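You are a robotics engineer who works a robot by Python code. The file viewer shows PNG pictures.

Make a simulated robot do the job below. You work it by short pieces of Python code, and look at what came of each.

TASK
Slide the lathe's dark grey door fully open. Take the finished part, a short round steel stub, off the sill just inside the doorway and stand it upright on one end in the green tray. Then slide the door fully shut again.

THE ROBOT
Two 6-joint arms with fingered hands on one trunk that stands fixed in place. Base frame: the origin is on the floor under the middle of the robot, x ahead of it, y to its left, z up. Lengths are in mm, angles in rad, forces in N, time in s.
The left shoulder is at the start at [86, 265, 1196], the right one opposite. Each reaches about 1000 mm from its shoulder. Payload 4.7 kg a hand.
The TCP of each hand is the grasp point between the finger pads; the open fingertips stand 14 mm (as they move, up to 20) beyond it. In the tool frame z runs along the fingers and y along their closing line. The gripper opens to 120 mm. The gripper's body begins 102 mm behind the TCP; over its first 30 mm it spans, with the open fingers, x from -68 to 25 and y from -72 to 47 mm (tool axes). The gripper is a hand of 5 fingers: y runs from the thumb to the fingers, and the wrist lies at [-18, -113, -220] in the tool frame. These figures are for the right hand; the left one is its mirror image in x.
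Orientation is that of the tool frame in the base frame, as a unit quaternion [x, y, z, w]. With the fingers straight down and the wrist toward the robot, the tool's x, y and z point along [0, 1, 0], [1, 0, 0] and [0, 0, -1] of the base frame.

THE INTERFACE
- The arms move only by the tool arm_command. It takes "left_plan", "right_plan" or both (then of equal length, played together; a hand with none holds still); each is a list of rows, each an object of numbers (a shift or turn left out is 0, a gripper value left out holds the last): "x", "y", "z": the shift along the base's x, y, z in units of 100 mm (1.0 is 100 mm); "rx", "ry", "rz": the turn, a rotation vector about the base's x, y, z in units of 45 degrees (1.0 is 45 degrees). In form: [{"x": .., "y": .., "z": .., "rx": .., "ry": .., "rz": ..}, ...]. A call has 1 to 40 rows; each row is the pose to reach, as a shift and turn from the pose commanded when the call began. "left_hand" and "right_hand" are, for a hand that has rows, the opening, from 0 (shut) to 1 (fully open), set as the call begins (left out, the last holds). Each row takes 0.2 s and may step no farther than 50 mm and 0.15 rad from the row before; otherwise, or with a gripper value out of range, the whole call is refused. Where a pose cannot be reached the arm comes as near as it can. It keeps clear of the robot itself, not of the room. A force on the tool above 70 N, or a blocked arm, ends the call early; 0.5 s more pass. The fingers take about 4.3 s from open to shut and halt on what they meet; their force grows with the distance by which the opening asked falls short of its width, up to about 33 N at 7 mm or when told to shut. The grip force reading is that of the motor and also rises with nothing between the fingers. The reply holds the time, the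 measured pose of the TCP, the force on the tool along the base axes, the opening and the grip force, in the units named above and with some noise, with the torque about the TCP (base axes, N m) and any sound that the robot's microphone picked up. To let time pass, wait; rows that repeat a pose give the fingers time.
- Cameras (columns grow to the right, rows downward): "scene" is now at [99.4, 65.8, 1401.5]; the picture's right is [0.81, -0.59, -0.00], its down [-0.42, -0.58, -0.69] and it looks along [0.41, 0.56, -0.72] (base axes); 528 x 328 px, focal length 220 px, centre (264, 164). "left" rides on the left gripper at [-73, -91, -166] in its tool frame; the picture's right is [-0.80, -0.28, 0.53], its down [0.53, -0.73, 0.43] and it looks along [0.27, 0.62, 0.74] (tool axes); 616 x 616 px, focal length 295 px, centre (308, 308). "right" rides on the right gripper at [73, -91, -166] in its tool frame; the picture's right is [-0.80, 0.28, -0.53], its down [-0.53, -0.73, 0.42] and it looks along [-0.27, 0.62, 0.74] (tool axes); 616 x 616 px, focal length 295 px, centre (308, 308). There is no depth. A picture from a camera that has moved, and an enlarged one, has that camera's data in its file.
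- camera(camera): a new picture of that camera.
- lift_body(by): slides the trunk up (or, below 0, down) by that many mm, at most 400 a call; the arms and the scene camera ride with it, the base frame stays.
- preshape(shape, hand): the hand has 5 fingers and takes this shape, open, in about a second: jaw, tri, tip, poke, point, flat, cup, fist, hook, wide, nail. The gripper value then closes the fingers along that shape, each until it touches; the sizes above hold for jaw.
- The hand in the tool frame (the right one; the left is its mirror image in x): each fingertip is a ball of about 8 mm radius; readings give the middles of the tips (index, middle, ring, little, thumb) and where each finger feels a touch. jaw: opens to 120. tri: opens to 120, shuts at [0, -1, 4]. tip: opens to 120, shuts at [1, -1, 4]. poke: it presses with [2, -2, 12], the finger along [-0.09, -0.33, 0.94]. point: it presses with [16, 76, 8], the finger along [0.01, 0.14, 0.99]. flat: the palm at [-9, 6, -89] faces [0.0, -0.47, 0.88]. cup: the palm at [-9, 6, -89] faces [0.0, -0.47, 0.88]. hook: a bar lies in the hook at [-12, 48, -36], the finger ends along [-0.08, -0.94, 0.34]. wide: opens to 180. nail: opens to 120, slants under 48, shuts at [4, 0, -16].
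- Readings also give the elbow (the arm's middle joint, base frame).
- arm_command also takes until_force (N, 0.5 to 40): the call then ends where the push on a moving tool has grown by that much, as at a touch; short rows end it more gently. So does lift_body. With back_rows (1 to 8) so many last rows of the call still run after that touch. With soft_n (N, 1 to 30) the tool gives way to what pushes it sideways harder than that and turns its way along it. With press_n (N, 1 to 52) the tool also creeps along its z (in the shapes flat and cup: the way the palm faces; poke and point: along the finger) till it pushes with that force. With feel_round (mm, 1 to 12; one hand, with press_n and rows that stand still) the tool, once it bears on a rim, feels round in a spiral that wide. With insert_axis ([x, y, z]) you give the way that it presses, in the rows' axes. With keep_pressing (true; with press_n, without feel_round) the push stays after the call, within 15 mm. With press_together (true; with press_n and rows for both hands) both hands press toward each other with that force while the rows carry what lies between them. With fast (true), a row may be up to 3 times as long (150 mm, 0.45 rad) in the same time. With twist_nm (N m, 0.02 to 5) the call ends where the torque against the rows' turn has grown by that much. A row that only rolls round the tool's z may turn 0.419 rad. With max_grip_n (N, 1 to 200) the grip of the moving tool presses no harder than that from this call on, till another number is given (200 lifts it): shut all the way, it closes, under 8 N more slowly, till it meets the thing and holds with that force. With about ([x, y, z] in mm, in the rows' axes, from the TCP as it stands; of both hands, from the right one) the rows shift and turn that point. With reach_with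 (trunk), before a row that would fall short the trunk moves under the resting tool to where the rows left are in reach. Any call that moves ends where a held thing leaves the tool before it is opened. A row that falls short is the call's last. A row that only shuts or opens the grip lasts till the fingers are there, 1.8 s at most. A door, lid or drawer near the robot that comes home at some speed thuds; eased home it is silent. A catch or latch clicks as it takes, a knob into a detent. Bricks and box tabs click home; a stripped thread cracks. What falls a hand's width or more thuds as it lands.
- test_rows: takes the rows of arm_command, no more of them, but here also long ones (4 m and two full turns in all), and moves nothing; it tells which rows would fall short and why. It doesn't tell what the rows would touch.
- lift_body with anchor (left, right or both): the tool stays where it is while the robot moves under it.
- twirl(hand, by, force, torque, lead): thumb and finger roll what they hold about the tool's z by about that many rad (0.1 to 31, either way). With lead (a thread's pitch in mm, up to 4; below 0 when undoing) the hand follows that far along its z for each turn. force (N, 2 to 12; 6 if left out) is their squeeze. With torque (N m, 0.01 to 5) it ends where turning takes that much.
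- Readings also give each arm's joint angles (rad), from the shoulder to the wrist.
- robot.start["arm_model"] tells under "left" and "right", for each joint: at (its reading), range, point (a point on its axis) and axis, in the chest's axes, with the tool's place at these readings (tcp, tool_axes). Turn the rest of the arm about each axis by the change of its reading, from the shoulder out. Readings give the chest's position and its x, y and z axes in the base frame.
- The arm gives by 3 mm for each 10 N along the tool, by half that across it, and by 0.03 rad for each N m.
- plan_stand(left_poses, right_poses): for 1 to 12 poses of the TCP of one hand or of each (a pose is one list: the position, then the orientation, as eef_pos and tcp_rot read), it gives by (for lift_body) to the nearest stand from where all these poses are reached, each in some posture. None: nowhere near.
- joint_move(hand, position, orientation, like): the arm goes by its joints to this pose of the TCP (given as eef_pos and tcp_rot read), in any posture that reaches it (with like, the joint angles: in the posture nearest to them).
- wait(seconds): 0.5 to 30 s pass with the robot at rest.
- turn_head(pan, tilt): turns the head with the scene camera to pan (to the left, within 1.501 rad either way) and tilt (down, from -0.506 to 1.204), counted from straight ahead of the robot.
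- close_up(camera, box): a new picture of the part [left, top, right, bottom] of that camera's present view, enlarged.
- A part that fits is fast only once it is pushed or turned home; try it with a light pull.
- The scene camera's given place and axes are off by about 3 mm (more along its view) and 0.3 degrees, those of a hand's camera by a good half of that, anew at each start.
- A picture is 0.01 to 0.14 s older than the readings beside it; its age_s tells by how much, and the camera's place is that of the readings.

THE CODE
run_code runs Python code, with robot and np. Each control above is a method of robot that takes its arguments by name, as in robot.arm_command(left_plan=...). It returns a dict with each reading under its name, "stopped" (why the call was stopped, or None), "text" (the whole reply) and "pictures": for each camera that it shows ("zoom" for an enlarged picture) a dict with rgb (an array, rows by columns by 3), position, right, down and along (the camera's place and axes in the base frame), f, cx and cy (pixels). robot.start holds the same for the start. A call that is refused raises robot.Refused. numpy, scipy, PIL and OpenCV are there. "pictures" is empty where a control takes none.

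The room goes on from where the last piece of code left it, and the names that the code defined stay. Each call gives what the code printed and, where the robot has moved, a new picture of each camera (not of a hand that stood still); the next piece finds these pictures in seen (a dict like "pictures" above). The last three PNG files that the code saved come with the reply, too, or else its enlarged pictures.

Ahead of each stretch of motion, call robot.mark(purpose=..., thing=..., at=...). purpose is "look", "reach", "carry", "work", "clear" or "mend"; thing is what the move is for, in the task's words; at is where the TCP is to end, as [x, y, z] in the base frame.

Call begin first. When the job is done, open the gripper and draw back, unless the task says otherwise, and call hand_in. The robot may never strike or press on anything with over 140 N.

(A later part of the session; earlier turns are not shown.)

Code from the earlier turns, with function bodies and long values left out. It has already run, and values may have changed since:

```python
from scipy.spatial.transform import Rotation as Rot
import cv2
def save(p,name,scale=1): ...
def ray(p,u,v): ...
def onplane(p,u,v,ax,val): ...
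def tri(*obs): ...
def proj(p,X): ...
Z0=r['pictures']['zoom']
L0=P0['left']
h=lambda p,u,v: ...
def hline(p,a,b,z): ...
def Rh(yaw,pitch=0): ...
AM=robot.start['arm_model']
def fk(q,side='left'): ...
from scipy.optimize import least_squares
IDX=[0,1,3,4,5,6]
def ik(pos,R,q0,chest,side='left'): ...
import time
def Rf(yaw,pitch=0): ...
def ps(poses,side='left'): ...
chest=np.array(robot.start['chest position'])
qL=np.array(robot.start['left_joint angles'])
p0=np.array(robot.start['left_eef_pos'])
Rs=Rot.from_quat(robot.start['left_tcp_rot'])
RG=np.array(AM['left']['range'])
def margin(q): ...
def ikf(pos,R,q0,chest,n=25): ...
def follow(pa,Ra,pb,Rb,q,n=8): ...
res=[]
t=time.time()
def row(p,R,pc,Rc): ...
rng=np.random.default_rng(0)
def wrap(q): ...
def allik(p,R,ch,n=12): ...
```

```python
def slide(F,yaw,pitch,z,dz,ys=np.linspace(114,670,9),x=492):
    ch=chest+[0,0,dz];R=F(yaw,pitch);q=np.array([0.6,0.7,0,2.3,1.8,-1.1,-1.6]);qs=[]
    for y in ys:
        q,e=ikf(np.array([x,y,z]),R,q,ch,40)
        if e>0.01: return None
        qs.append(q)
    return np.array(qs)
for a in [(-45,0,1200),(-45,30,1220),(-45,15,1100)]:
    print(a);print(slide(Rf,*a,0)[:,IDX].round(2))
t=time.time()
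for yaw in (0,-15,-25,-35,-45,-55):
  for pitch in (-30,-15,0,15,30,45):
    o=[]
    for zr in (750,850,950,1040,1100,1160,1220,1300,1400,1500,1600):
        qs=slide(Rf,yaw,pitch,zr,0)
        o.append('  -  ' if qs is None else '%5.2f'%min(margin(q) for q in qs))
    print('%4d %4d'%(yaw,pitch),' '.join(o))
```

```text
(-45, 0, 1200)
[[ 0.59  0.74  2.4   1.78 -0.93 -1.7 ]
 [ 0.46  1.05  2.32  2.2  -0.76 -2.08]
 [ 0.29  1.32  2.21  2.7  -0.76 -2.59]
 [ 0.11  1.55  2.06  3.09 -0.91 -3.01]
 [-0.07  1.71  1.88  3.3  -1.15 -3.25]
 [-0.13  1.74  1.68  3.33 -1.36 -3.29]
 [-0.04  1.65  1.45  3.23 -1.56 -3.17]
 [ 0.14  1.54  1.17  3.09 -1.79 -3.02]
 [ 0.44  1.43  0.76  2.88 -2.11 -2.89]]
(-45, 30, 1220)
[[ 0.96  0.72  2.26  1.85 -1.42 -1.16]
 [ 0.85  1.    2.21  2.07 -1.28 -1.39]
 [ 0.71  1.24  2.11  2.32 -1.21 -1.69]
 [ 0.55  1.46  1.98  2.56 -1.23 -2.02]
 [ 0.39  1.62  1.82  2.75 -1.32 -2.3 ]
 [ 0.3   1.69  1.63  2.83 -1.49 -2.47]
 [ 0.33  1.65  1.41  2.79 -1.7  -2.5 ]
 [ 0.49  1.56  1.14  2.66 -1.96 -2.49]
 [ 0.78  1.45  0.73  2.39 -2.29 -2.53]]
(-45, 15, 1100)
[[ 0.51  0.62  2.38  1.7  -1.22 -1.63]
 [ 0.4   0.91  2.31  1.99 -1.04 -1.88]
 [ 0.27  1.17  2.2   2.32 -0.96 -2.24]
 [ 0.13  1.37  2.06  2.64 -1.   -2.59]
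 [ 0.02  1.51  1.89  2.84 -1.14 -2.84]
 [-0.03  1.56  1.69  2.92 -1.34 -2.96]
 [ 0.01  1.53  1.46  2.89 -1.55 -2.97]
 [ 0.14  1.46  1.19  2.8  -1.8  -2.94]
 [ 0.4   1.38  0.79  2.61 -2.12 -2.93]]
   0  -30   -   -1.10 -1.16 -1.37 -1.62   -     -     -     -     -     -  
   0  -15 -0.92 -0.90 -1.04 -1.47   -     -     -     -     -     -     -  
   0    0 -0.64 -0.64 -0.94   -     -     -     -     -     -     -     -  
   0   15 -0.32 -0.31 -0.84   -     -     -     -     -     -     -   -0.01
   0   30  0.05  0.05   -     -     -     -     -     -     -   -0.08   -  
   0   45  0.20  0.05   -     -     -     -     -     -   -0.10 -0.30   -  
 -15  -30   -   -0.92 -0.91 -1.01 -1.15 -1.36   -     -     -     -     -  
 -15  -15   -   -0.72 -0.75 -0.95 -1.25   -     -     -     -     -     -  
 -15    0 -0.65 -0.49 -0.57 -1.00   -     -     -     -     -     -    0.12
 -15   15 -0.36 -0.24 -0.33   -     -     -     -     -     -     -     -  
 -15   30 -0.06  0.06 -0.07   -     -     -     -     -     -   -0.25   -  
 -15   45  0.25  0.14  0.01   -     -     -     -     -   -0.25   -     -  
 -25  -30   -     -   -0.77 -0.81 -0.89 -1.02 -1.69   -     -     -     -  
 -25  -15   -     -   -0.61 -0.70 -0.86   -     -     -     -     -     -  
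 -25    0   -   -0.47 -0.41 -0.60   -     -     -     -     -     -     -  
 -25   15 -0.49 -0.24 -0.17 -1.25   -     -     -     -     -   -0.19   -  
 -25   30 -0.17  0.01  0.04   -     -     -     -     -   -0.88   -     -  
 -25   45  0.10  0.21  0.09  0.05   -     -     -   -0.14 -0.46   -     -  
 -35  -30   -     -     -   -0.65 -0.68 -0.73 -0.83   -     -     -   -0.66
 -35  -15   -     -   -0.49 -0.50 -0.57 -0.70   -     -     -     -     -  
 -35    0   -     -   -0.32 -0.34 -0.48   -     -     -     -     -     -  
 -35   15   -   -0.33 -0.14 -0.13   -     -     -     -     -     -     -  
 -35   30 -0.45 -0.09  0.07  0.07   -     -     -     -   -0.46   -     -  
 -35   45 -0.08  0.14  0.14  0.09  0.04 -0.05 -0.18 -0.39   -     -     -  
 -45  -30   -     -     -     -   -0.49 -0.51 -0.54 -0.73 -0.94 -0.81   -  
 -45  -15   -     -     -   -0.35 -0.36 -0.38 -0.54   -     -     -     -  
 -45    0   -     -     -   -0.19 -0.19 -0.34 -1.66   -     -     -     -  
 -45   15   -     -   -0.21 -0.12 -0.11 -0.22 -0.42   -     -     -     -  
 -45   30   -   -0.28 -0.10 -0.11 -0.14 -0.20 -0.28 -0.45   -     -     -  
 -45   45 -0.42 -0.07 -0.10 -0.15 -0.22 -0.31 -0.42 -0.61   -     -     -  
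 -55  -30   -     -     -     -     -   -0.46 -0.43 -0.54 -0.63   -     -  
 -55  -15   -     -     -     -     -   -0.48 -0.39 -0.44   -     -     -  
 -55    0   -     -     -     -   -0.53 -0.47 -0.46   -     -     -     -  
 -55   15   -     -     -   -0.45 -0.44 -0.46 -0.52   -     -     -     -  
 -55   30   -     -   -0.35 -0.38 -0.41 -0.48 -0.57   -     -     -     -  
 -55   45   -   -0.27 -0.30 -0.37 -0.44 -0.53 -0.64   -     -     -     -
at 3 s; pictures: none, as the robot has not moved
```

```python
for yaw in (-34,-37,-40,-43):
  for pitch in (30,35,40,45):
    o=[]
    for zr in (1040,1060,1080,1100,1130):
        qs=slide(Rf,yaw,pitch,zr,0,ys=np.linspace(108,640,9))
        o.append('  -  ' if qs is None else '%5.2f'%min(margin(q) for q in qs))
    print('%4d %4d'%(yaw,pitch),' '.join(o))
RH=Rf(-38,38)
bar=np.array([487,114,1070.])
G=bar+RH.apply([0,0,7])
fw=np.array([np.cos(np.radians(-38)),np.sin(np.radians(-38)),0])
PRE=G-fw*65+[0,0,25]
qpre,e=ikf(PRE,RH,np.array([0.6,0.7,0,2.3,1.8,-1.1,-1.6]),chest);print(G,PRE,qpre,e)
BOX=np.array([[x,y,z] for x in(-28,68) for y in(-79,86) for z in(-154,13)])
def jpath(qa,qb,pa,Ra,pb,Rb,n,ch=None):
    ch=chest if ch is None else ch
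    fa=fk(qa);fb=fk(qb);out=[]
    ea=pa-fa[0]-ch;eb=pb-fb[0]-ch
    ra=(Ra*Rot.from_matrix(fa[1]).inv()).as_rotvec();rb=(Rb*Rot.from_matrix(fb[1]).inv()).as_rotvec()
    for u in np.linspace(0,1,n+1)[1:]:
        s=0.5*u+0.5*(3*u*u-2*u**3)
        p,R,_=fk(qa+(qb-qa)*s)
        out.append((p+ch+ea*(1-s)+eb*s,Rot.from_rotvec(ra*(1-s)+rb*s)*Rot.from_matrix(R)))
    return out
def steps(path,pc,Rc):
    a=[(pc,Rc)]+list(path)
    return max(np.linalg.norm(a[i+1][0]-a[i][0]) for i in range(len(path))),max((a[i+1][1]*a[i][1].inv()).magnitude() for i in range(len(path)))
path=jpath(qL,qpre,p0,Rs,PRE,RH,18)
for p,R in path: print(p.round(),(R.apply(BOX)+p)[:,0].max().round())
print(steps(path,p0,Rs))
full=path+[(PRE+(G-PRE)*s,RH) for s in(.5,1)]+[(G+[0,y,0],RH) for y in np.arange(40,601,40)]
print(robot.test_rows(left_plan=[row(p,R,p0,Rs) for p,R in full])['text'])
```

```text
-34   30  0.03 -0.06 -0.84   -     -  
 -34   35  0.08  0.06 -0.04 -0.72   -  
 -34   40  0.10  0.10  0.11  0.06 -0.11
 -34   45  0.14  0.14  0.14  0.15  0.15
 -37   30  0.09  0.05 -0.02 -0.10   -  
 -37   35  0.11  0.10  0.09  0.03 -0.70
 -37   40  0.13  0.13  0.14  0.14  0.12
 -37   45  0.16  0.14  0.13  0.10  0.07
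 -40   30  0.12  0.12  0.08  0.03 -0.05
 -40   35  0.14  0.14  0.13  0.11  0.08
 -40   40  0.12  0.11  0.09  0.07  0.04
 -40   45  0.08  0.07  0.05  0.03 -0.01
 -43   30  0.08  0.08  0.07  0.06  0.04
 -43   35  0.07  0.06  0.04  0.03  0.00
 -43   40  0.04  0.03  0.01 -0.01 -0.04
 -43   45  0.01 -0.01 -0.03 -0.05 -0.09
[ 491.347  110.604 1065.69 ] [ 440.126  150.622 1090.69 ] [ 0.646  0.785  0.     2.508  1.737 -1.399 -1.082] 0.000172794050805209
[ 411.  532. 1370.] 503.0
[ 421.  525. 1350.] 521.0
[ 433.  516. 1326.] 538.0
[ 446.  503. 1300.] 554.0
[ 458.  487. 1272.] 567.0
[ 469.  467. 1244.] 579.0
[ 478.  444. 1216.] 586.0
[ 485.  418. 1190.] 589.0
[ 490.  390. 1166.] 586.0
[ 492.  359. 1144.] 578.0
[ 491.  327. 1126.] 565.0
[ 488.  295. 1112.] 561.0
[ 482.  264. 1101.] 563.0
[ 475.  235. 1095.] 560.0
[ 466.  208. 1091.] 555.0
[ 457.  185. 1089.] 547.0
[ 448.  166. 1090.] 538.0
[ 440.  151. 1091.] 530.0
(np.float64(37.91374249546176), 0.17165121332684988)
left hand would fall short: row 35 (row 35: joint 5 at its end (1 is at the shoulder); short by 28.0 mm and 0.0 rad; no clear posture reaches the last pose from here; it does with the tool turned by [0.122, -0.105, 0.209] rad about the base axes; with reach_with the robot looks for a place from which the rows are in reach)
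left fingertips at the last pose, as now bent (base frame): [[447.0, 658.0, 1059.0], [457.0, 650.0, 1074.0], [463.0, 644.0, 1093.0], [459.0, 649.0, 1120.0], [534.0, 763.0, 1065.0]]
at 3 s; pictures: scene
```

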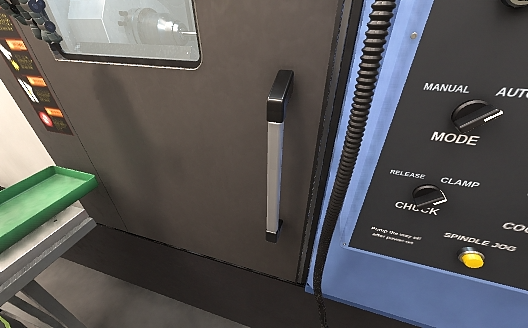

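```python
def handpts(w):
    a=w/2+9
    P=[[-7,a,5,10],[13,a,5,10],[33,a,0,10],[51,a,-20,10],[0,-a,3,11],[0,-(a+62)/2,-30,16],[-5,-58,-70,22],[-15,45,-80,20],[52,40,-85,20],[18,-35,-130,50],[-73,-91,-166,35],[18,-113,-220,65]]
    P+=[[x,min(72,45+w*0.25),-35,14] for x in(-14,20,54)]
    return np.array(P,float)
_m=AM['left'];_pts=np.array(_m['point'],float);_ax=np.array(_m['axis'],float);_at=np.array(_m['at'])
def fkv(Q):
    n=len(Q);R=np.tile(np.eye(3),(n,1,1));t=np.zeros((n,3));P=[]
    for j,i in enumerate(IDX):
        p=R@_pts[i]+t;a=R@(_ax[i]/np.linalg.norm(_ax[i]));P.append(p)
        Ri=Rot.from_rotvec(a*(Q[:,j]-_at[i])[:,None]).as_matrix();R=Ri@R;t=np.einsum('nij,nj->ni',Ri,t-p)+p
    return R@np.array(_m['tcp'])+t+chest,R@np.array(_m['tool_axes']).T,np.stack(P,1)+chest
def sdbox(X,lo,hi):
    lo=np.array(lo,float);hi=np.array(hi,float);d=np.abs(X-(lo+hi)/2)-(hi-lo)/2
    return np.linalg.norm(np.maximum(d,0),axis=-1)+np.minimum(d.max(-1),0)
def clear(Q,w,boxes,extra=None):
    p,R,J=fkv(Q);H=handpts(w)
    if extra is not None: H=np.r_[H,extra]
    X=np.einsum('nij,kj->nki',R,H[:,:3])+p[:,None];r=H[:,3]
    el=J[:,2];wr=J[:,4];fa=J[:,3]
    X=np.concatenate([X,el[:,None],fa[:,None],((fa+wr)/2)[:,None]],1);r=np.r_[r,75,65,60]
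    return np.min([sdbox(X,*b) for b in boxes],0)-r
def optpath(qa,qb,pa,Ra,pb,Rb,n,w,boxes,cl=25,extra=None,init=None,jm=0.08):
    A=np.array(qa)[IDX];B=np.array(qb)[IDX];M=14
    Q0=np.linspace(A,B,M+1) if init is None else init
    def f(x):
        Q=np.r_[[A],x.reshape(-1,6),[B]];p,R,J=fkv(Q);c=clear(Q,w,boxes,extra)
        need=np.minimum(cl,np.minimum(c[0]+np.arange(M+1)[:,None]*8,c[-1]+np.arange(M+1)[::-1,None]*8))
        return np.r_[np.diff(Q,axis=0).ravel()*.6,np.diff(p,axis=0).ravel()/200,np.diff(R,axis=0).ravel()*.5,np.diff(Q,2,axis=0).ravel()*2,np.diff(p,2,axis=0).ravel()/80,np.maximum(need-c,0).ravel()/15,
          np.maximum(Q-RG[IDX,1]+jm,0)[1:-1].ravel()*10,np.maximum(RG[IDX,0]+jm-Q,0)[1:-1].ravel()*10]
    s=least_squares(f,Q0[1:-1].ravel(),max_nfev=60)
    Q=np.r_[[A],s.x.reshape(-1,6),[B]]
    from scipy.interpolate import CubicSpline
    u=np.linspace(0,1,n+1);sv=0.5*u+0.5*(3*u*u-2*u**3)
    Qs=CubicSpline(np.linspace(0,1,M+1),Q)(sv);p,R,J=fkv(Qs);R=Rot.from_matrix(R)
    ea=pa-p[0];eb=pb-p[-1];ra=(Ra*R[0].inv()).as_rotvec();rb=(Rb*R[-1].inv()).as_rotvec()
    path=[(p[i]+ea*(1-sv[i])+eb*sv[i],Rot.from_rotvec(ra*(1-sv[i])+rb*sv[i])*R[i]) for i in range(1,n+1)]
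    c=clear(Qs,w,boxes,extra)
    for i in range(1,n+1): print(path[i-1][0].round(),Qs[i].round(2),'clr',c[i].min().round(),c[i].argmin(),'elbow',J[i,2].round())
    print('steps',steps(path,pa,Ra))
    return path,Qs
DOOR=([551,-800,0],[700,1000,2200]);PANEL=([420,-800,850],[700,15,2000]);TRAY=([50,660,0],[515,900,995])
def HANDLE(y): return ([475,y-14,920],[560,y+14,1335])
PRE=np.array([460,160,1068.])
qpre,e=ikf(PRE,RH,qpre,chest)
path,Qs=optpath(qL,qpre,p0,Rs,PRE,RH,21,95,[DOOR,PANEL,TRAY,HANDLE(114)],cl=30)
print(robot.test_rows(left_plan=[row(p,R,p0,Rs) for p,R in path+[(G,RH)]])['text'])
```

```text
[ 404.  526. 1378.] [ 0.8   2.03  1.77  2.02 -1.61  0.33] clr 63.0 14 elbow [  59.  646. 1388.]
[ 407.  513. 1368.] [ 0.82  2.    1.8   2.03 -1.61  0.29] clr 56.0 14 elbow [  69.  651. 1379.]
[ 410.  498. 1356.] [ 0.84  1.95  1.84  2.04 -1.6   0.24] clr 49.0 14 elbow [  81.  656. 1368.]
[ 413.  480. 1342.] [ 0.86  1.91  1.89  2.05 -1.59  0.18] clr 43.0 14 elbow [  96.  661. 1356.]
[ 417.  461. 1327.] [ 0.88  1.85  1.94  2.06 -1.58  0.12] clr 38.0 14 elbow [ 114.  666. 1342.]
[ 420.  440. 1311.] [ 0.9   1.79  1.99  2.06 -1.57  0.06] clr 34.0 14 elbow [ 134.  669. 1327.]
[ 424.  418. 1294.] [ 0.91  1.72  2.04  2.07 -1.56 -0.01] clr 33.0 14 elbow [ 157.  671. 1310.]
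[ 427.  395. 1277.] [ 0.92  1.65  2.09  2.07 -1.55 -0.09] clr 35.0 14 elbow [ 181.  671. 1292.]
[ 430.  372. 1258.] [ 0.93  1.57  2.14  2.07 -1.54 -0.17] clr 39.0 14 elbow [ 207.  668. 1272.]
[ 432.  348. 1240.] [ 0.93  1.49  2.19  2.07 -1.53 -0.26] clr 46.0 14 elbow [ 233.  663. 1251.]
[ 434.  325. 1221.] [ 0.93  1.41  2.23  2.06 -1.52 -0.34] clr 55.0 14 elbow [ 259.  655. 1227.]
[ 436.  302. 1202.] [ 0.92  1.33  2.27  2.04 -1.52 -0.44] clr 66.0 14 elbow [ 283.  645. 1202.]
[ 438.  279. 1183.] [ 0.9   1.24  2.31  2.02 -1.51 -0.53] clr 64.0 14 elbow [ 304.  632. 1175.]
[ 439.  258. 1165.] [ 0.88  1.16  2.35  2.   -1.51 -0.63] clr 46.0 14 elbow [ 321.  619. 1147.]
[ 441.  238. 1147.] [ 0.85  1.08  2.37  1.97 -1.5  -0.73] clr 36.0 14 elbow [ 334.  604. 1117.]
[ 443.  219. 1131.] [ 0.81  1.01  2.4   1.93 -1.5  -0.83] clr 32.0 3 elbow [ 342.  590. 1088.]
[ 445.  202. 1115.] [ 0.76  0.95  2.41  1.89 -1.49 -0.92] clr 30.0 15 elbow [ 345.  576. 1058.]
[ 448.  188. 1101.] [ 0.72  0.89  2.43  1.85 -1.47 -1.01] clr 27.0 15 elbow [ 342.  564. 1029.]
[ 452.  176. 1088.] [ 0.67  0.84  2.44  1.8  -1.46 -1.08] clr 29.0 2 elbow [ 336.  553. 1003.]
[ 456.  167. 1077.] [ 0.62  0.8   2.44  1.76 -1.44 -1.15] clr 27.0 2 elbow [328. 544. 980.]
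[ 460.  160. 1068.] [ 0.58  0.76  2.45  1.72 -1.42 -1.2 ] clr 24.0 2 elbow [319. 536. 961.]
steps (np.float64(30.259717394155658), 0.1626011391679531)
every row is in reach
left fingertips at the last pose, as now bent (base frame): [[447.0, 58.0, 1059.0], [457.0, 50.0, 1074.0], [463.0, 44.0, 1093.0], [459.0, 49.0, 1120.0], [534.0, 163.0, 1065.0]]
at 3 s; pictures: scene
```

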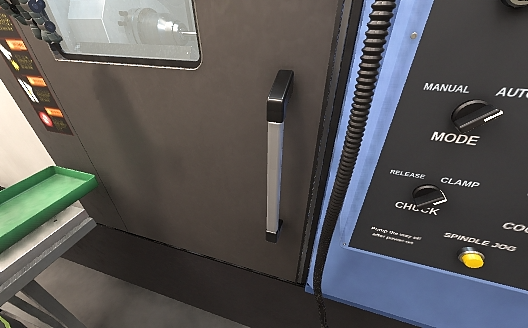

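```python
for yaw,pitch,z in [(-38,38,1066),(-38,40,1110),(-38,40,1140),(-38,42,1170),(-38,42,1200),(-40,36,1140),(-40,36,1170)]:
    qs=slide(Rf,yaw,pitch,z,0,ys=np.linspace(110,650,13),x=491)
    if qs is None: print(yaw,pitch,z,None);continue
    p,R,J=fkv(qs[:,IDX]);c=clear(qs[:,IDX],25,[TRAY])
    print(yaw,pitch,z,'margin',np.array([margin(q) for q in qs]).round(2),'clr',c.min(1).round())
    print(J[::2,2].round().tolist())
```

```text
-38 38 1066 margin [0.13 0.16 0.2  0.26 0.33 0.42 0.42 0.3  0.23 0.21 0.23 0.29 0.13] clr [153.  76.  11. -28.  -1.  44.  86.  93.  81.  81.  81.  69.  58.]
[[370.0, 432.0, 923.0], [293.0, 574.0, 984.0], [200.0, 658.0, 1069.0], [134.0, 689.0, 1156.0], [107.0, 693.0, 1205.0], [111.0, 693.0, 1196.0], [147.0, 687.0, 1163.0]]
-38 40 1110 margin [0.15 0.18 0.22 0.28 0.35 0.44 0.38 0.26 0.18 0.17 0.21 0.26 0.08] clr [147.  71.  13.  -1.  31.  74. 115. 140. 131. 131. 128. 109. 100.]
[[406.0, 438.0, 972.0], [323.0, 577.0, 1024.0], [221.0, 660.0, 1101.0], [144.0, 689.0, 1185.0], [112.0, 690.0, 1237.0], [117.0, 691.0, 1222.0], [157.0, 687.0, 1185.0]]
-38 40 1140 margin [0.17 0.2  0.24 0.3  0.37 0.45 0.33 0.21 0.13 0.13 0.18 0.23 0.04] clr [141.  70.  23.  20.  52.  93. 134. 168. 161. 161. 155. 137. 127.]
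[[424.0, 444.0, 1003.0], [336.0, 580.0, 1051.0], [229.0, 661.0, 1122.0], [147.0, 688.0, 1204.0], [113.0, 687.0, 1258.0], [120.0, 689.0, 1237.0], [163.0, 685.0, 1197.0]]
-38 42 1170 margin [ 0.21  0.24  0.28  0.33  0.4   0.48  0.35  0.24  0.18  0.17  0.22  0.16
 -0.02] clr [148.  84.  45.  41.  67. 102. 137. 167. 185. 185. 170. 151. 137.]
[[443.0, 441.0, 1039.0], [357.0, 574.0, 1078.0], [250.0, 655.0, 1137.0], [164.0, 685.0, 1207.0], [124.0, 686.0, 1255.0], [131.0, 688.0, 1240.0], [178.0, 682.0, 1207.0]]
-38 42 1200 margin [ 0.25  0.27  0.31  0.36  0.43  0.46  0.34  0.24  0.18  0.18  0.23  0.11
 -0.08] clr [154.  97.  64.  62.  83. 114. 145. 172. 188. 188. 174. 158. 147.]
[[455.0, 443.0, 1070.0], [369.0, 572.0, 1103.0], [262.0, 652.0, 1153.0], [173.0, 683.0, 1215.0], [132.0, 685.0, 1258.0], [141.0, 686.0, 1244.0], [190.0, 679.0, 1217.0]]
-40 36 1140 margin [0.16 0.19 0.24 0.3  0.37 0.42 0.26 0.14 0.08 0.08 0.14 0.21 0.03] clr [128.  57.  12.  17.  54.  97. 138. 156. 149. 149. 149. 138. 121.]
[[411.0, 457.0, 995.0], [320.0, 591.0, 1048.0], [214.0, 666.0, 1124.0], [138.0, 689.0, 1208.0], [110.0, 687.0, 1257.0], [119.0, 690.0, 1231.0], [165.0, 685.0, 1191.0]]
-40 36 1170 margin [ 0.19  0.21  0.26  0.32  0.39  0.38  0.23  0.11  0.04  0.06  0.12  0.18
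 -0.01] clr [126.  62.  29.  38.  73. 113. 154. 185. 179. 179. 173. 150. 133.]
[[426.0, 462.0, 1027.0], [332.0, 592.0, 1073.0], [223.0, 666.0, 1143.0], [141.0, 688.0, 1224.0], [111.0, 684.0, 1274.0], [123.0, 688.0, 1243.0], [173.0, 683.0, 1203.0]]
at 3 s; pictures: none, as the robot has not moved
```

```python
for z in (985,993,1000):
    print(z,'Z0 rim',[onplane(Z0,u,v,2,z).round()[:2] for u,v in [(369,136),(306,92),(102,149),(146,217)]],'L0 rim',[onplane(L0,u/2,v/2,2,z).round()[:2] for u,v in [(662,830),(800,1228),(513,910),(562,1228)]])
for z in (935,945,955):
    print(z,'plate',[onplane(Z0,u,v,2,z).round()[:2] for u,v in [(336,198),(188,255)]],[onplane(L0,u/2,v/2,2,z).round()[:2] for u,v in [(750,906),(893,1228)]])
for yaw,pitch,z in [(-36,40,1170),(-36,42,1180),(-35,42,1180),(-34,42,1190),(-34,44,1200),(-35,40,1200)]:
    qs=slide(Rf,yaw,pitch,z,0,ys=np.linspace(110,670,15),x=491)
    if qs is None: print(yaw,pitch,z,None);continue
    p,R,J=fkv(qs[:,IDX]);c=clear(qs[:,IDX],25,[TRAY]);c2=clear(qs[:,IDX],25,[DOOR])
    print(yaw,pitch,z,'margin',np.array([margin(q) for q in qs]).round(2),'clr',c.min().round(),c2.min().round(),c2.min(0).argmin())
```

```text
985 Z0 rim [array([516., 718.]), array([514., 906.]), array([180., 917.]), array([177., 714.])] L0 rim [array([514., 706.]), array([215., 705.]), array([512., 910.]), array([254., 913.])]
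993 Z0 rim [array([508., 706.]), array([506., 890.]), array([179., 901.]), array([176., 702.])] L0 rim [array([511., 703.]), array([216., 702.]), array([509., 903.]), array([254., 907.])]
1000 Z0 rim [array([501., 695.]), array([499., 876.]), array([177., 886.]), array([174., 691.])] L0 rim [array([508., 700.]), array([218., 699.]), array([507., 898.]), array([255., 901.])]
935 plate [array([426., 674.]), array([203., 677.])] [array([425., 665.]), array([193., 656.])]
945 plate [array([419., 661.]), array([201., 664.])] [array([423., 662.]), array([195., 653.])]
955 plate [array([412., 648.]), array([199., 651.])] [array([421., 658.]), array([197., 650.])]
-36 40 1170 margin [ 0.18  0.2   0.23  0.28  0.34  0.41  0.39  0.25  0.11  0.    0.01  0.09
  0.18  0.14 -0.04] clr 37.0 29.0 16
-36 42 1180 margin [ 0.2   0.22  0.26  0.3   0.36  0.43  0.43  0.3   0.19  0.12  0.11  0.16
  0.23  0.1  -0.08] clr 46.0 21.0 16
-35 42 1180 margin [ 0.19  0.21  0.25  0.29  0.35  0.42  0.42  0.29  0.16  0.07  0.06  0.13
  0.21  0.13 -0.05] clr 47.0 22.0 16
-34 42 1190 margin [ 0.2   0.21  0.25  0.29  0.35  0.42  0.42  0.27  0.13 -0.06 -0.03  0.09
  0.19  0.14 -0.04] clr 55.0 20.0 16
-34 44 1200 margin [ 0.23  0.24  0.27  0.32  0.37  0.44  0.45  0.33  0.22  0.15  0.13  0.18
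  0.25  0.09 -0.09] clr 64.0 13.0 16
-35 40 1200 None
at 3 s; pictures: none, as the robot has not moved
```

```python
RH=Rf(-36,42)
bar=np.array([487,114,1180.]);G=bar+RH.apply([0,0,7])
PRE=np.array([458,165,1180.])
qpre,e=ikf(PRE,RH,qpre,chest)
path,Qs=optpath(qL,qpre,p0,Rs,PRE,RH,19,95,[DOOR,PANEL,TRAY,HANDLE(114)],cl=30)
rows=[row(p,R,p0,Rs) for p,R in path]
tt=robot.test_rows(left_plan=rows+[row(G+[0,y,0],RH,p0,Rs) for y in np.arange(0,521,40)])['text'];print(tt)
def show(r):
    for k in ('stopped','time_s','left_eef_pos','left_tcp_rot','left_contact_force','left_ft_torque','left_grip_width','left_gripper_force','left_joint angles','left_elbow','right_eef_pos','right_contact_force','chest position'):
        if k in r: print(k,r[k])
st=steps(path,p0,Rs)
if tt.startswith('every') and st[0]<50 and st[1]<0.15:
    robot.mark(purpose='reach',thing="handle of the lathe's dark grey door",at=G.tolist())
    r=robot.arm_command(left_plan=rows,left_hand=0.8);print(r['text']);pc,Rc=PRE.copy(),RH
```

```text
[ 403.  526. 1380.] [ 0.81  2.03  1.77  2.02 -1.61  0.33] clr 64.0 14 elbow [  58.  645. 1389.]
[ 405.  511. 1372.] [ 0.83  2.01  1.8   2.03 -1.6   0.28] clr 58.0 14 elbow [  66.  650. 1381.]
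[ 408.  494. 1363.] [ 0.85  1.97  1.85  2.05 -1.58  0.23] clr 52.0 14 elbow [  76.  654. 1372.]
[ 411.  475. 1353.] [ 0.88  1.93  1.89  2.06 -1.57  0.17] clr 47.0 14 elbow [  89.  659. 1361.]
[ 413.  454. 1342.] [ 0.9   1.88  1.94  2.07 -1.55  0.11] clr 43.0 14 elbow [ 105.  663. 1350.]
[ 416.  432. 1330.] [ 0.93  1.82  2.    2.09 -1.53  0.04] clr 42.0 14 elbow [ 123.  667. 1337.]
[ 418.  408. 1317.] [ 0.95  1.76  2.05  2.1  -1.51 -0.04] clr 43.0 14 elbow [ 144.  669. 1323.]
[ 420.  383. 1303.] [ 0.97  1.7   2.1   2.1  -1.49 -0.12] clr 46.0 14 elbow [ 168.  670. 1308.]
[ 422.  358. 1289.] [ 0.98  1.62  2.15  2.11 -1.47 -0.2 ] clr 53.0 14 elbow [ 193.  668. 1292.]
[ 424.  334. 1275.] [ 1.    1.55  2.2   2.11 -1.45 -0.28] clr 61.0 14 elbow [ 220.  664. 1274.]
[ 426.  309. 1262.] [ 1.    1.47  2.24  2.1  -1.44 -0.37] clr 71.0 14 elbow [ 247.  657. 1255.]
[ 428.  285. 1248.] [ 1.    1.38  2.28  2.09 -1.43 -0.46] clr 77.0 14 elbow [ 274.  647. 1235.]
[ 430.  262. 1235.] [ 1.    1.3   2.31  2.07 -1.42 -0.54] clr 56.0 14 elbow [ 300.  635. 1213.]
[ 432.  241. 1223.] [ 0.99  1.22  2.34  2.05 -1.42 -0.63] clr 43.0 14 elbow [ 323.  621. 1191.]
[ 436.  221. 1212.] [ 0.98  1.14  2.36  2.02 -1.42 -0.71] clr 37.0 3 elbow [ 343.  606. 1167.]
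[ 440.  203. 1202.] [ 0.96  1.07  2.37  1.99 -1.42 -0.78] clr 32.0 3 elbow [ 359.  591. 1144.]
[ 446.  188. 1193.] [ 0.94  1.    2.37  1.96 -1.42 -0.85] clr 30.0 2 elbow [ 371.  575. 1122.]
[ 452.  175. 1186.] [ 0.92  0.94  2.38  1.93 -1.43 -0.9 ] clr 27.0 2 elbow [ 380.  561. 1102.]
[ 458.  165. 1180.] [ 0.9   0.9   2.37  1.9  -1.43 -0.94] clr 22.0 2 elbow [ 385.  550. 1084.]
steps (np.float64(28.621128823796667), 0.1655068056826744)
every row is in reach
left fingertips at the last pose, as now bent (base frame): [[448.0, 577.0, 1168.0], [460.0, 569.0, 1183.0], [467.0, 562.0, 1201.0], [465.0, 566.0, 1229.0], [532.0, 685.0, 1174.0]]
at 3 s; pictures: scene
```

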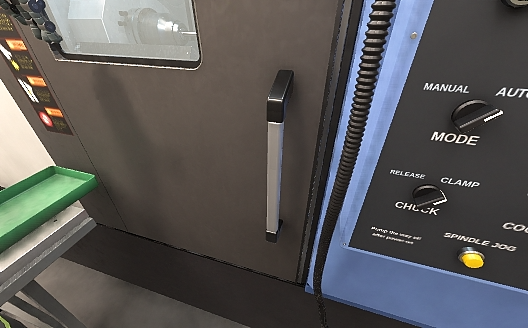

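```python
import io,contextlib
with contextlib.redirect_stdout(io.StringIO()):
    path,Qs=optpath(qL,qpre,p0,Rs,PRE,RH,22,95,[DOOR,PANEL,TRAY,HANDLE(114)],cl=30)
print(steps(path,p0,Rs))
robot.mark(purpose='reach',thing="handle of the lathe's dark grey door",at=G.tolist())
r=robot.arm_command(left_plan=[row(p,R,p0,Rs) for p,R in path],left_hand=0.8);print(r['text']);pc,Rc=PRE.copy(),RH
```

```text
(np.float64(24.73079983247454), 0.143223101884608)
time_s: 8.4
left_eef_pos: [456.3, 164.7, 1179.4]
left_tcp_rot: [0.869, -0.282, 0.386, 0.125]
left_contact_force: [-0.5, -0.1, -0.7]
left_ft_torque: [0.0, -0.02, 0.0]
left_grip_width: 94.8
left_gripper_force: 0.1
left_shape: jaw
left_fingertips: [[-7.1, 55.5, 5.2], [12.9, 55.6, 4.1], [33.1, 57.9, 0.1], [50.6, 56.2, -16.9], [0.4, -57.6, 4.0]]
left_joint angles: [0.909, 0.908, 0.0, 2.384, 1.901, -1.421, -0.927]
left_elbow: [384.6, 553.1, 1088.0]
right_eef_pos: [337.6, -368.0, 1287.6]
right_tcp_rot: [0.707, 0.708, -0.001, -0.001]
right_contact_force: [0.0, 0.5, 0.0]
right_ft_torque: [0.01, -0.01, 0.0]
right_grip_width: 119.7
right_gripper_force: 0.1
right_shape: jaw
right_fingertips: [[7.5, 68.2, 4.4], [-12.7, 68.3, 5.2], [-33.0, 68.7, 0.2], [-51.1, 67.0, -21.7], [-0.3, -69.4, 3.6]]
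right_joint angles: [0.852, 2.204, 0.0, 2.358, 2.119, -1.314, 0.89]
right_elbow: [1.9, -617.8, 1424.5]
left joints allow a turn about the tool's z of: [0.698, -0.524]
trunk travel left (down, up): [-666.0, 274.0]
chest position: [1.9, -0.2, 1189.7]
chest axes: [[1.0, 0.0, -0.0024], [0.0, 1.0, 0.0003], [0.0024, -0.0003, 1.0]]
head pan, tilt: [0.302, 0.6]
at 8 s; pictures: scene, left
```

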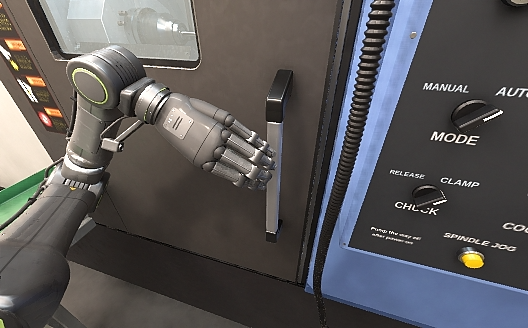

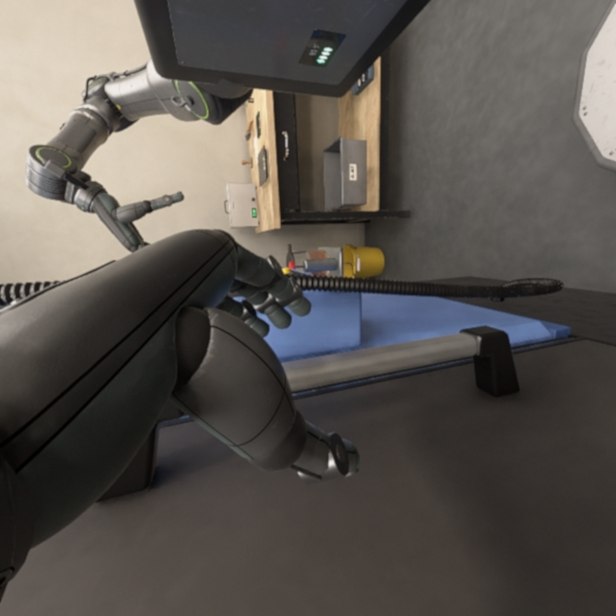

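```python
L1=seen['left']
for nm,u,v,y in [('front',290,362,108),('back',293,392,122),('front',460,334,108),('back',474,356,122),('base',497,396,128),('base',519,391,100),('topbase',152,487,128)]:
    print(nm,onplane(L1,u,v,1,y))
```

```text
front [ 471.842  108.    1181.265]
back [ 492.599  122.    1183.671]
front [473.162 108.    996.729]
back [493.575 122.    990.796]
base [542.41  128.    960.412]
base [566.363 100.    887.081]
topbase [ 542.158  128.    1295.921]
at 8 s; pictures: none, as the robot has not moved
```

```python
def go(path,**kw):
    global pc,Rc,r,chest
    r=robot.arm_command(left_plan=[row(p,R,pc,Rc) for p,R in path],**kw)
    if r['stopped'] is None: pc,Rc=np.array(path[-1][0],float),path[-1][1]
    else: pc,Rc=np.array(r['left_eef_pos']),Rot.from_quat(r['left_tcp_rot'])
    print('\n'.join(l for l in r['text'].split('\n') if not (l.startswith('right_') or l.startswith('chest axes') or l.startswith('head') or l.startswith('trunk tr')) or l.startswith('right_eef') or l.startswith('right_contact')));print('--')
    return r
def lin(pb,Rb,n,pa=None,Ra=None,ease=0.5):
    pa=pc if pa is None else np.array(pa,float);Ra=Rc if Ra is None else Ra;rv=(Rb*Ra.inv()).as_rotvec()
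    u=np.linspace(0,1,n+1)[1:];sv=(1-ease)*u+ease*(3*u*u-2*u**3)
    return [(pa+(np.array(pb)-pa)*s,Rot.from_rotvec(rv*s)*Ra) for s in sv]
DOOR=([544,-800,0],[700,1000,2200])
bar=np.array([484,113,1180.]);G=bar+RH.apply([0,0,8])+[1,0,0]
go(lin(G,RH,5),left_hand=0.6)
go([(G,RH)]*2,left_hand=0.0);
```

```text
time_s: 10.0
left_eef_pos: [488.5, 109.5, 1176.7]
left_tcp_rot: [0.869, -0.282, 0.386, 0.125]
left_contact_force: [-0.7, 0.2, -0.2]
left_ft_torque: [0.01, -0.01, -0.02]
left_grip_width: 71.9
left_gripper_force: 0.2
left_shape: jaw
left_fingertips: [[-6.7, 46.1, 6.0], [13.7, 45.0, 4.6], [32.9, 45.1, -1.1], [50.4, 47.8, -15.5], [0.2, -45.8, 3.1]]
left_joint angles: [0.988, 0.604, 0.0, 2.334, 1.709, -1.648, -0.85]
left_elbow: [449.0, 444.3, 1049.0]
right_eef_pos: [337.5, -368.5, 1287.5]
right_contact_force: [0.8, -0.2, -0.5]
left joints allow a turn about the tool's z of: [0.524, -0.698]
chest position: [2.2, -0.7, 1189.7]
--
time_s: 13.3
left_eef_pos: [491.1, 108.4, 1174.4]
left_tcp_rot: [0.867, -0.285, 0.389, 0.126]
left_contact_force: [7.7, -0.7, 0.1]
left_mean force: [1.38, -0.29, 0.0]
left_ft_torque: [0.01, -0.26, -0.23]
left_grip_width: 17.5
left_gripper_force: 32.9
left_shape: jaw
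left_fingertips: [[-6.0, 19.5, 4.1], [12.7, 10.0, 3.1], [32.2, 11.2, 0.1], [50.4, 12.4, -15.4], [0.8, -17.9, 1.7]]
left_touch: [[-7.4, 14.9, 0.8], [11.5, 6.5, 1.4], -, [62.9, 19.7, -69.5], [-1.5, -16.5, -8.4]]
left_joint angles: [0.986, 0.6, 0.0, 2.33, 1.705, -1.649, -0.862]
left_elbow: [446.7, 440.9, 1049.2]
right_eef_pos: [338.2, -368.4, 1286.7]
right_contact_force: [-0.2, 0.8, 0.8]
left joints allow a turn about the tool's z of: [0.524, -0.698]
chest position: [5.4, -1.1, 1189.4]
--
at 13 s; pictures: scene, left
```

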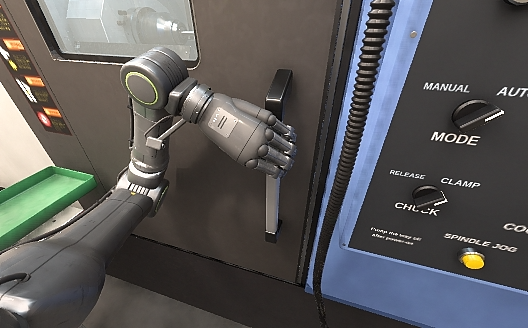

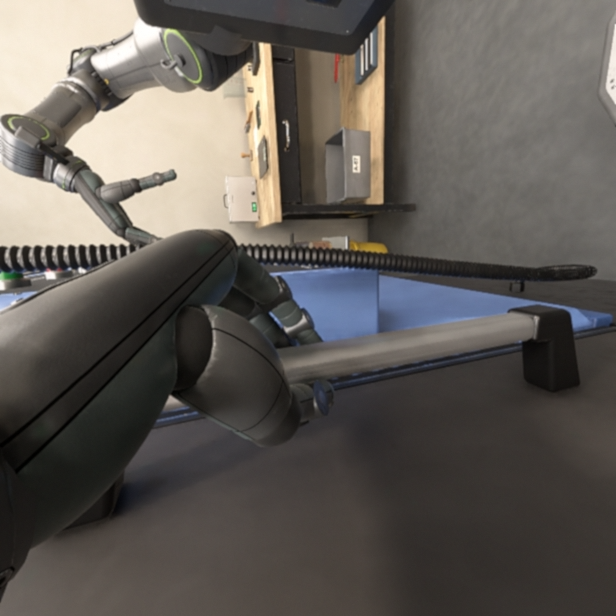

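```python
robot.mark(purpose='work',thing="lathe's dark grey door",at=(G+[2,200,0]).tolist())
go(lin(G+[2,200,0],RH,15,ease=0.7));
```

```text
time_s: 16.9
left_eef_pos: [493.6, 304.2, 1174.9]
left_tcp_rot: [0.863, -0.289, 0.395, 0.123]
left_contact_force: [4.2, -10.5, -0.2]
left_ft_torque: [0.07, -0.68, -0.24]
left_grip_width: 16.6
left_gripper_force: 32.8
left_shape: jaw
left_fingertips: [[-6.4, 20.7, 5.1], [13.4, 13.1, 5.2], [32.2, 11.2, 0.1], [50.2, 13.1, -15.3], [-0.1, -15.9, 0.9]]
left_touch: [[-8.0, 18.0, 1.5], [10.8, 7.9, 2.1], -, [63.3, 22.5, -69.4], [-2.3, -12.1, -8.8]]
left_joint angles: [0.593, 1.377, 0.0, 2.107, 2.295, -1.237, -1.628]
left_elbow: [222.6, 669.8, 1163.4]
right_eef_pos: [337.8, -368.9, 1286.6]
right_contact_force: [0.0, 0.1, -0.8]
left joints allow a turn about the tool's z of: [0.873, -0.524]
chest position: [3.1, 0.7, 1189.2]
--
at 17 s; pictures: scene, left
```

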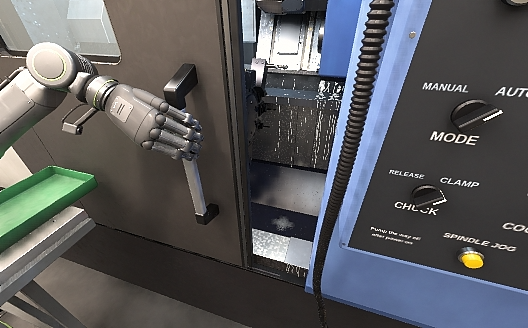

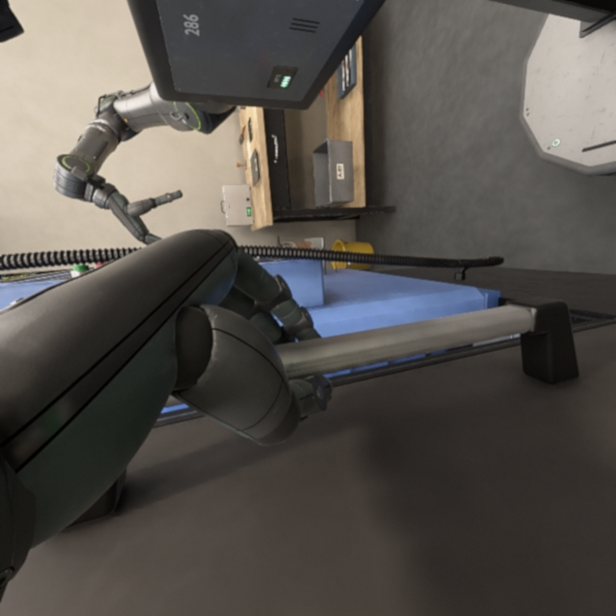

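```python
robot.mark(purpose='work',thing="lathe's dark grey door",at=(G+[3,530,0]).tolist())
go(lin(G+[3,530,0],RH,33,ease=0),until_force=14);
```

```text
time_s: 30.7
left_eef_pos: [493.7, 636.1, 1175.7]
left_tcp_rot: [0.862, -0.29, 0.396, 0.124]
left_contact_force: [0.6, -10.1, 0.0]
left_ft_torque: [0.11, -0.81, -0.23]
left_grip_width: 16.6
left_gripper_force: 33.2
left_shape: jaw
left_fingertips: [[-6.4, 20.7, 5.1], [13.4, 13.1, 5.2], [32.2, 11.2, 0.1], [50.2, 13.1, -15.3], [0.0, -14.2, 2.2]]
left_touch: [[-8.1, 17.9, 1.3], [10.1, 9.5, 1.9], -, [64.1, 23.3, -68.8], [-1.7, -13.1, -8.8]]
left_joint angles: [0.412, 1.588, 0.0, 1.136, 2.522, -1.916, -2.445]
left_elbow: [156.8, 684.9, 1219.7]
right_eef_pos: [337.4, -367.3, 1285.3]
right_contact_force: [0.2, -0.6, 0.3]
left joints allow a turn about the tool's z of: [0.175, -0.349]
chest position: [2.9, -0.0, 1189.5]
--
at 31 s; pictures: scene, left
```

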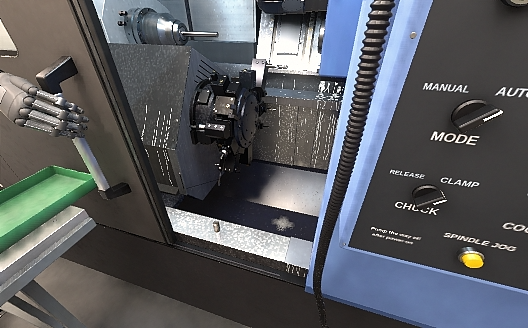

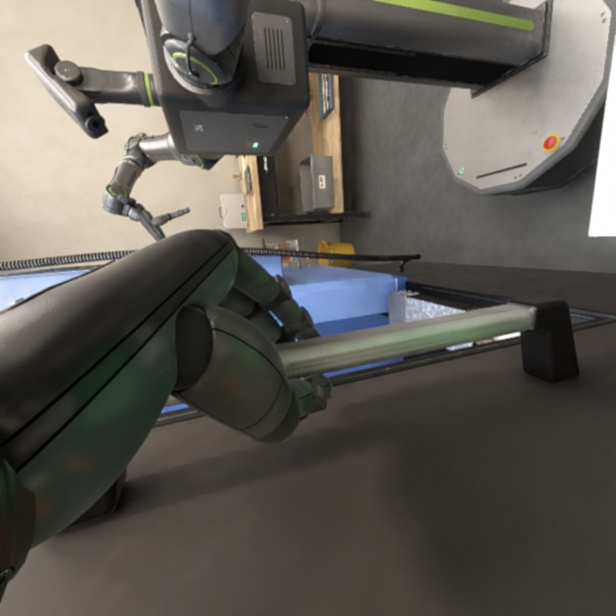

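```python
S3=seen['scene'];L3=seen['left']
Z4=robot.close_up(camera='scene',box=[40,140,180,227])['pictures']['zoom']; save(Z4,'z4.png',2)
Z5=robot.close_up(camera='scene',box=[150,185,320,290])['pictures']['zoom']; save(Z5,'z5.png',2)
Z6=robot.close_up(camera='scene',box=[172,199,260,254])['pictures']['zoom']; save(Z6,'z6.png',2)
q=np.array(r['left_joint angles'])
for dy in (20,40,60,80,100):
    print(dy,[ikf(pc+[0,dy,0],Rf(yw,pt),q,chest)[0][[4,5]].round(2) for yw,pt in((-36,42),(-32,42),(-28,42),(-32,38))])
```

```text
20 [array([ 2.42, -2.03]), array([ 2.5 , -1.92]), array([ 2.58, -1.8 ]), array([ 2.58, -1.86])]
40 [array([ 2.34, -2.12]), array([ 2.41, -2.01]), array([ 2.5 , -1.89]), array([ 2.5 , -1.96])]
60 [array([ 2.22, -2.22]), array([ 2.31, -2.11]), array([ 2.4 , -1.99]), array([ 2.4 , -2.06])]
80 [array([ 2.04, -2.33]), array([ 2.17, -2.22]), array([ 2.28, -2.1 ]), array([ 2.26, -2.18])]
100 [array([ 1.54, -2.46]), array([ 1.93, -2.34]), array([ 2.1 , -2.22]), array([ 2.03, -2.3 ])]
at 31 s; pictures: z4.png, z5.png, z6.png
```

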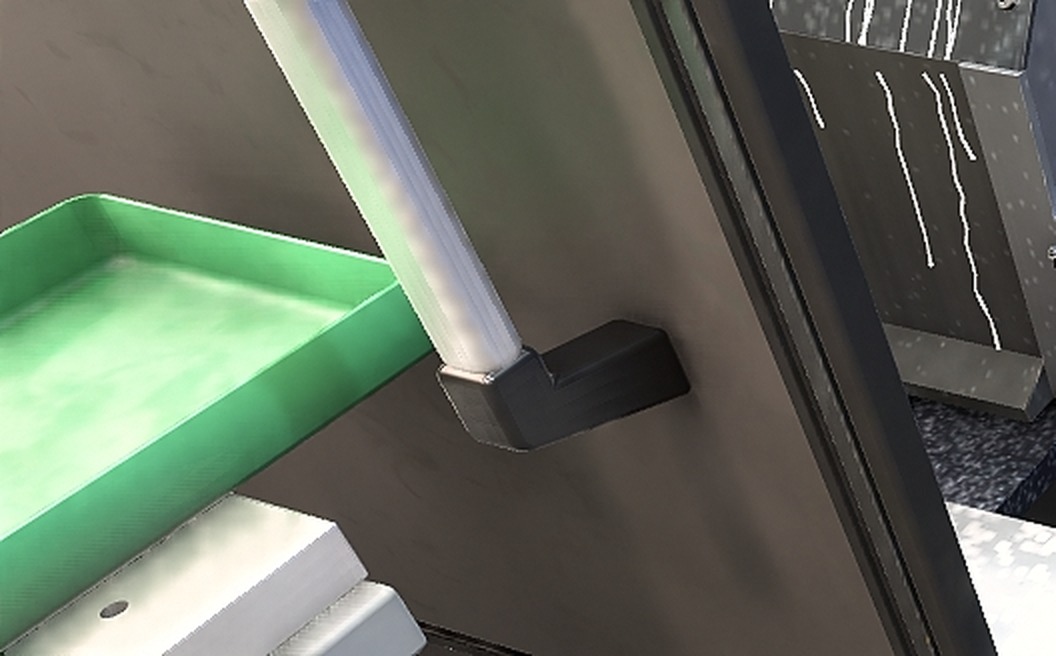

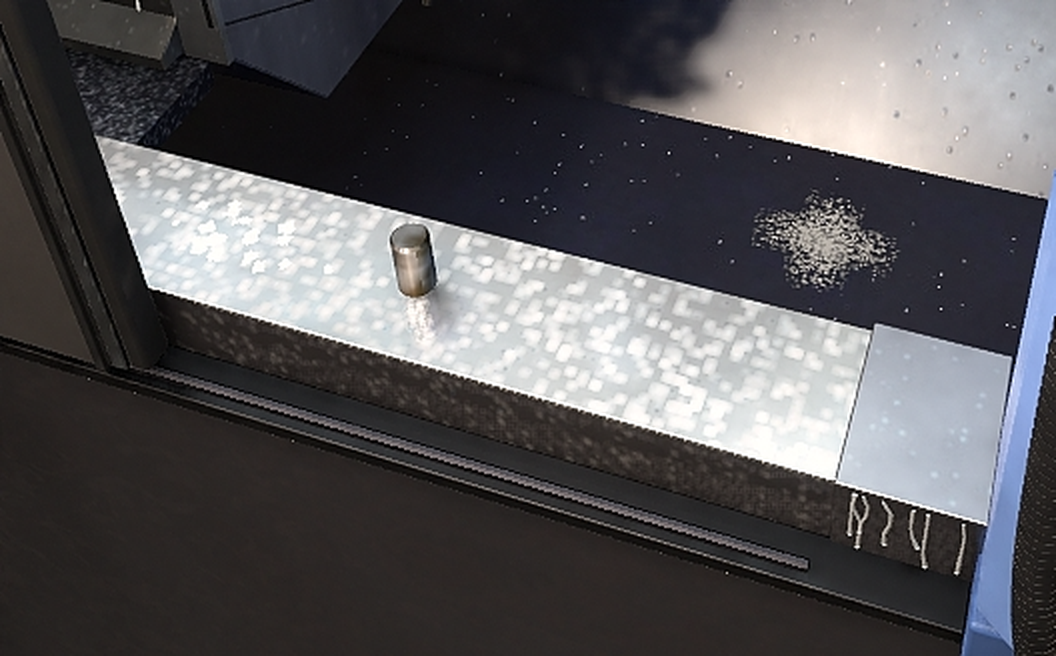

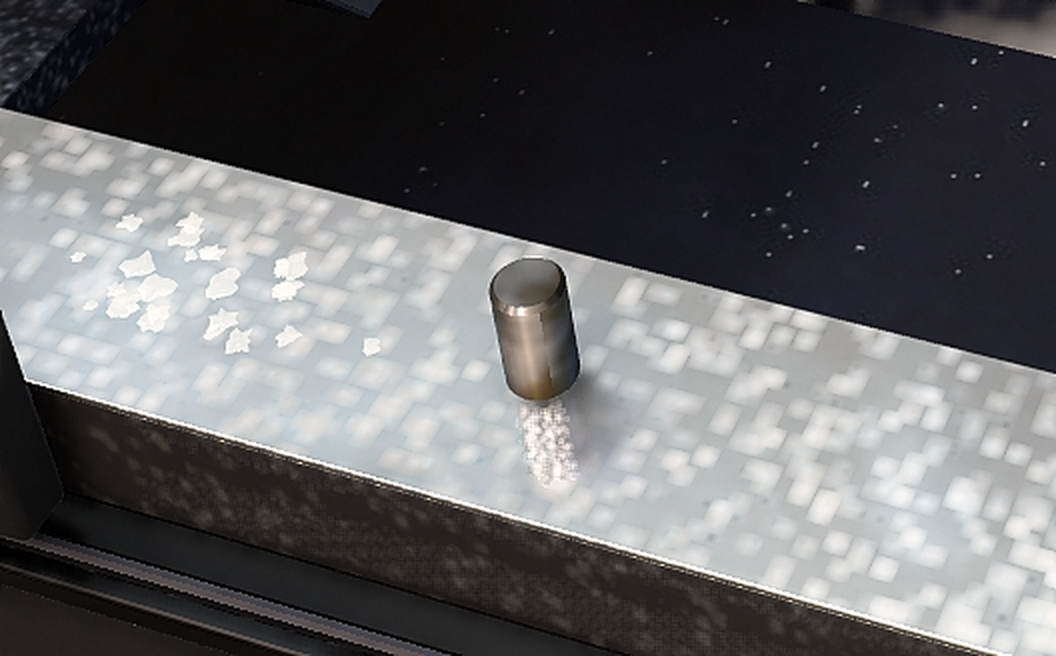

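```python
print(onplane(Z4,438/2,375/2,0,473),onplane(Z4,520/2,450/2,0,473))
RH2=Rf(-29,42)
robot.mark(purpose='work',thing="lathe's dark grey door",at=(pc+[0,42,0]).tolist())
go(lin(pc+[0,42,0],RH2,10,ease=0),until_force=10);
```

```text
[473.    660.697 974.473] [473.    635.873 940.05 ]
time_s: 33.3
left_eef_pos: [495.4, 678.0, 1173.7]
left_tcp_rot: [0.873, -0.241, 0.411, 0.104]
left_contact_force: [1.9, -12.3, -0.9]
left_ft_torque: [-0.09, -1.3, -0.48]
left_grip_width: 16.4
left_gripper_force: 33.1
left_shape: jaw
left_fingertips: [[-6.4, 20.7, 5.1], [13.4, 13.1, 5.2], [32.2, 11.2, 0.1], [49.1, 14.0, -13.8], [1.0, -12.7, 0.6]]
left_touch: [[-6.7, 15.9, 3.1], [9.8, 11.1, 0.2], -, [62.4, 22.8, -70.1], [-0.8, -11.7, -9.0]]
left_joint angles: [0.389, 1.609, 0.0, 1.025, 2.513, -1.906, -2.487]
left_elbow: [149.7, 689.3, 1225.9]
right_eef_pos: [339.0, -366.4, 1286.2]
right_contact_force: [1.1, 0.3, -1.0]
left joints allow a turn about the tool's z of: [0.175, -0.349]
chest position: [2.7, -0.4, 1189.9]
--
at 33 s; pictures: scene, left
```

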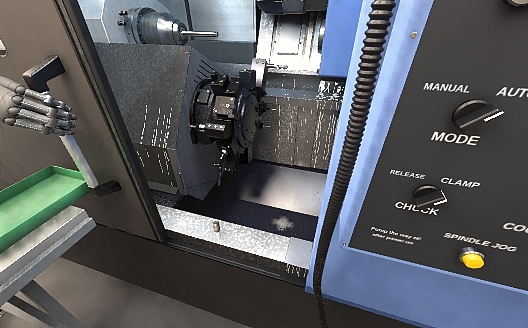

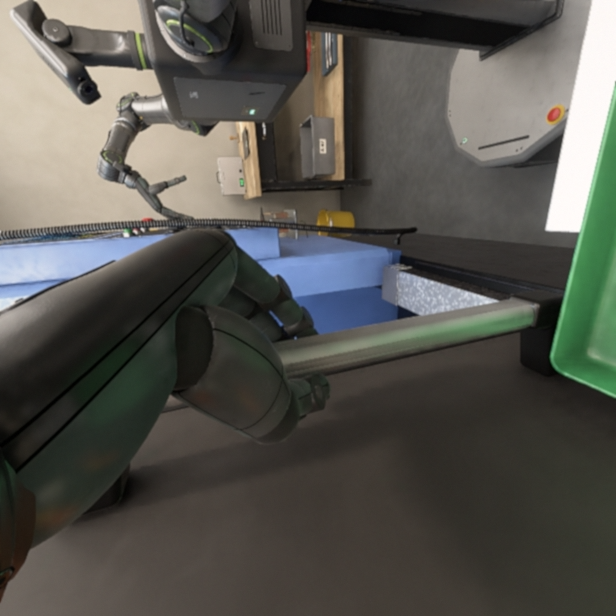

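```python
S4=seen['scene'];L4=seen['left']
Z7=robot.close_up(camera='scene',box=[40,140,180,227])['pictures']['zoom']; save(Z7,'z7.png',2)
Z8=robot.close_up(camera='left',box=[416,220,616,420])['pictures']['zoom']; save(Z8,'z8.png',2)
```

```text
at 33 s; pictures: z7.png, z8.png
```

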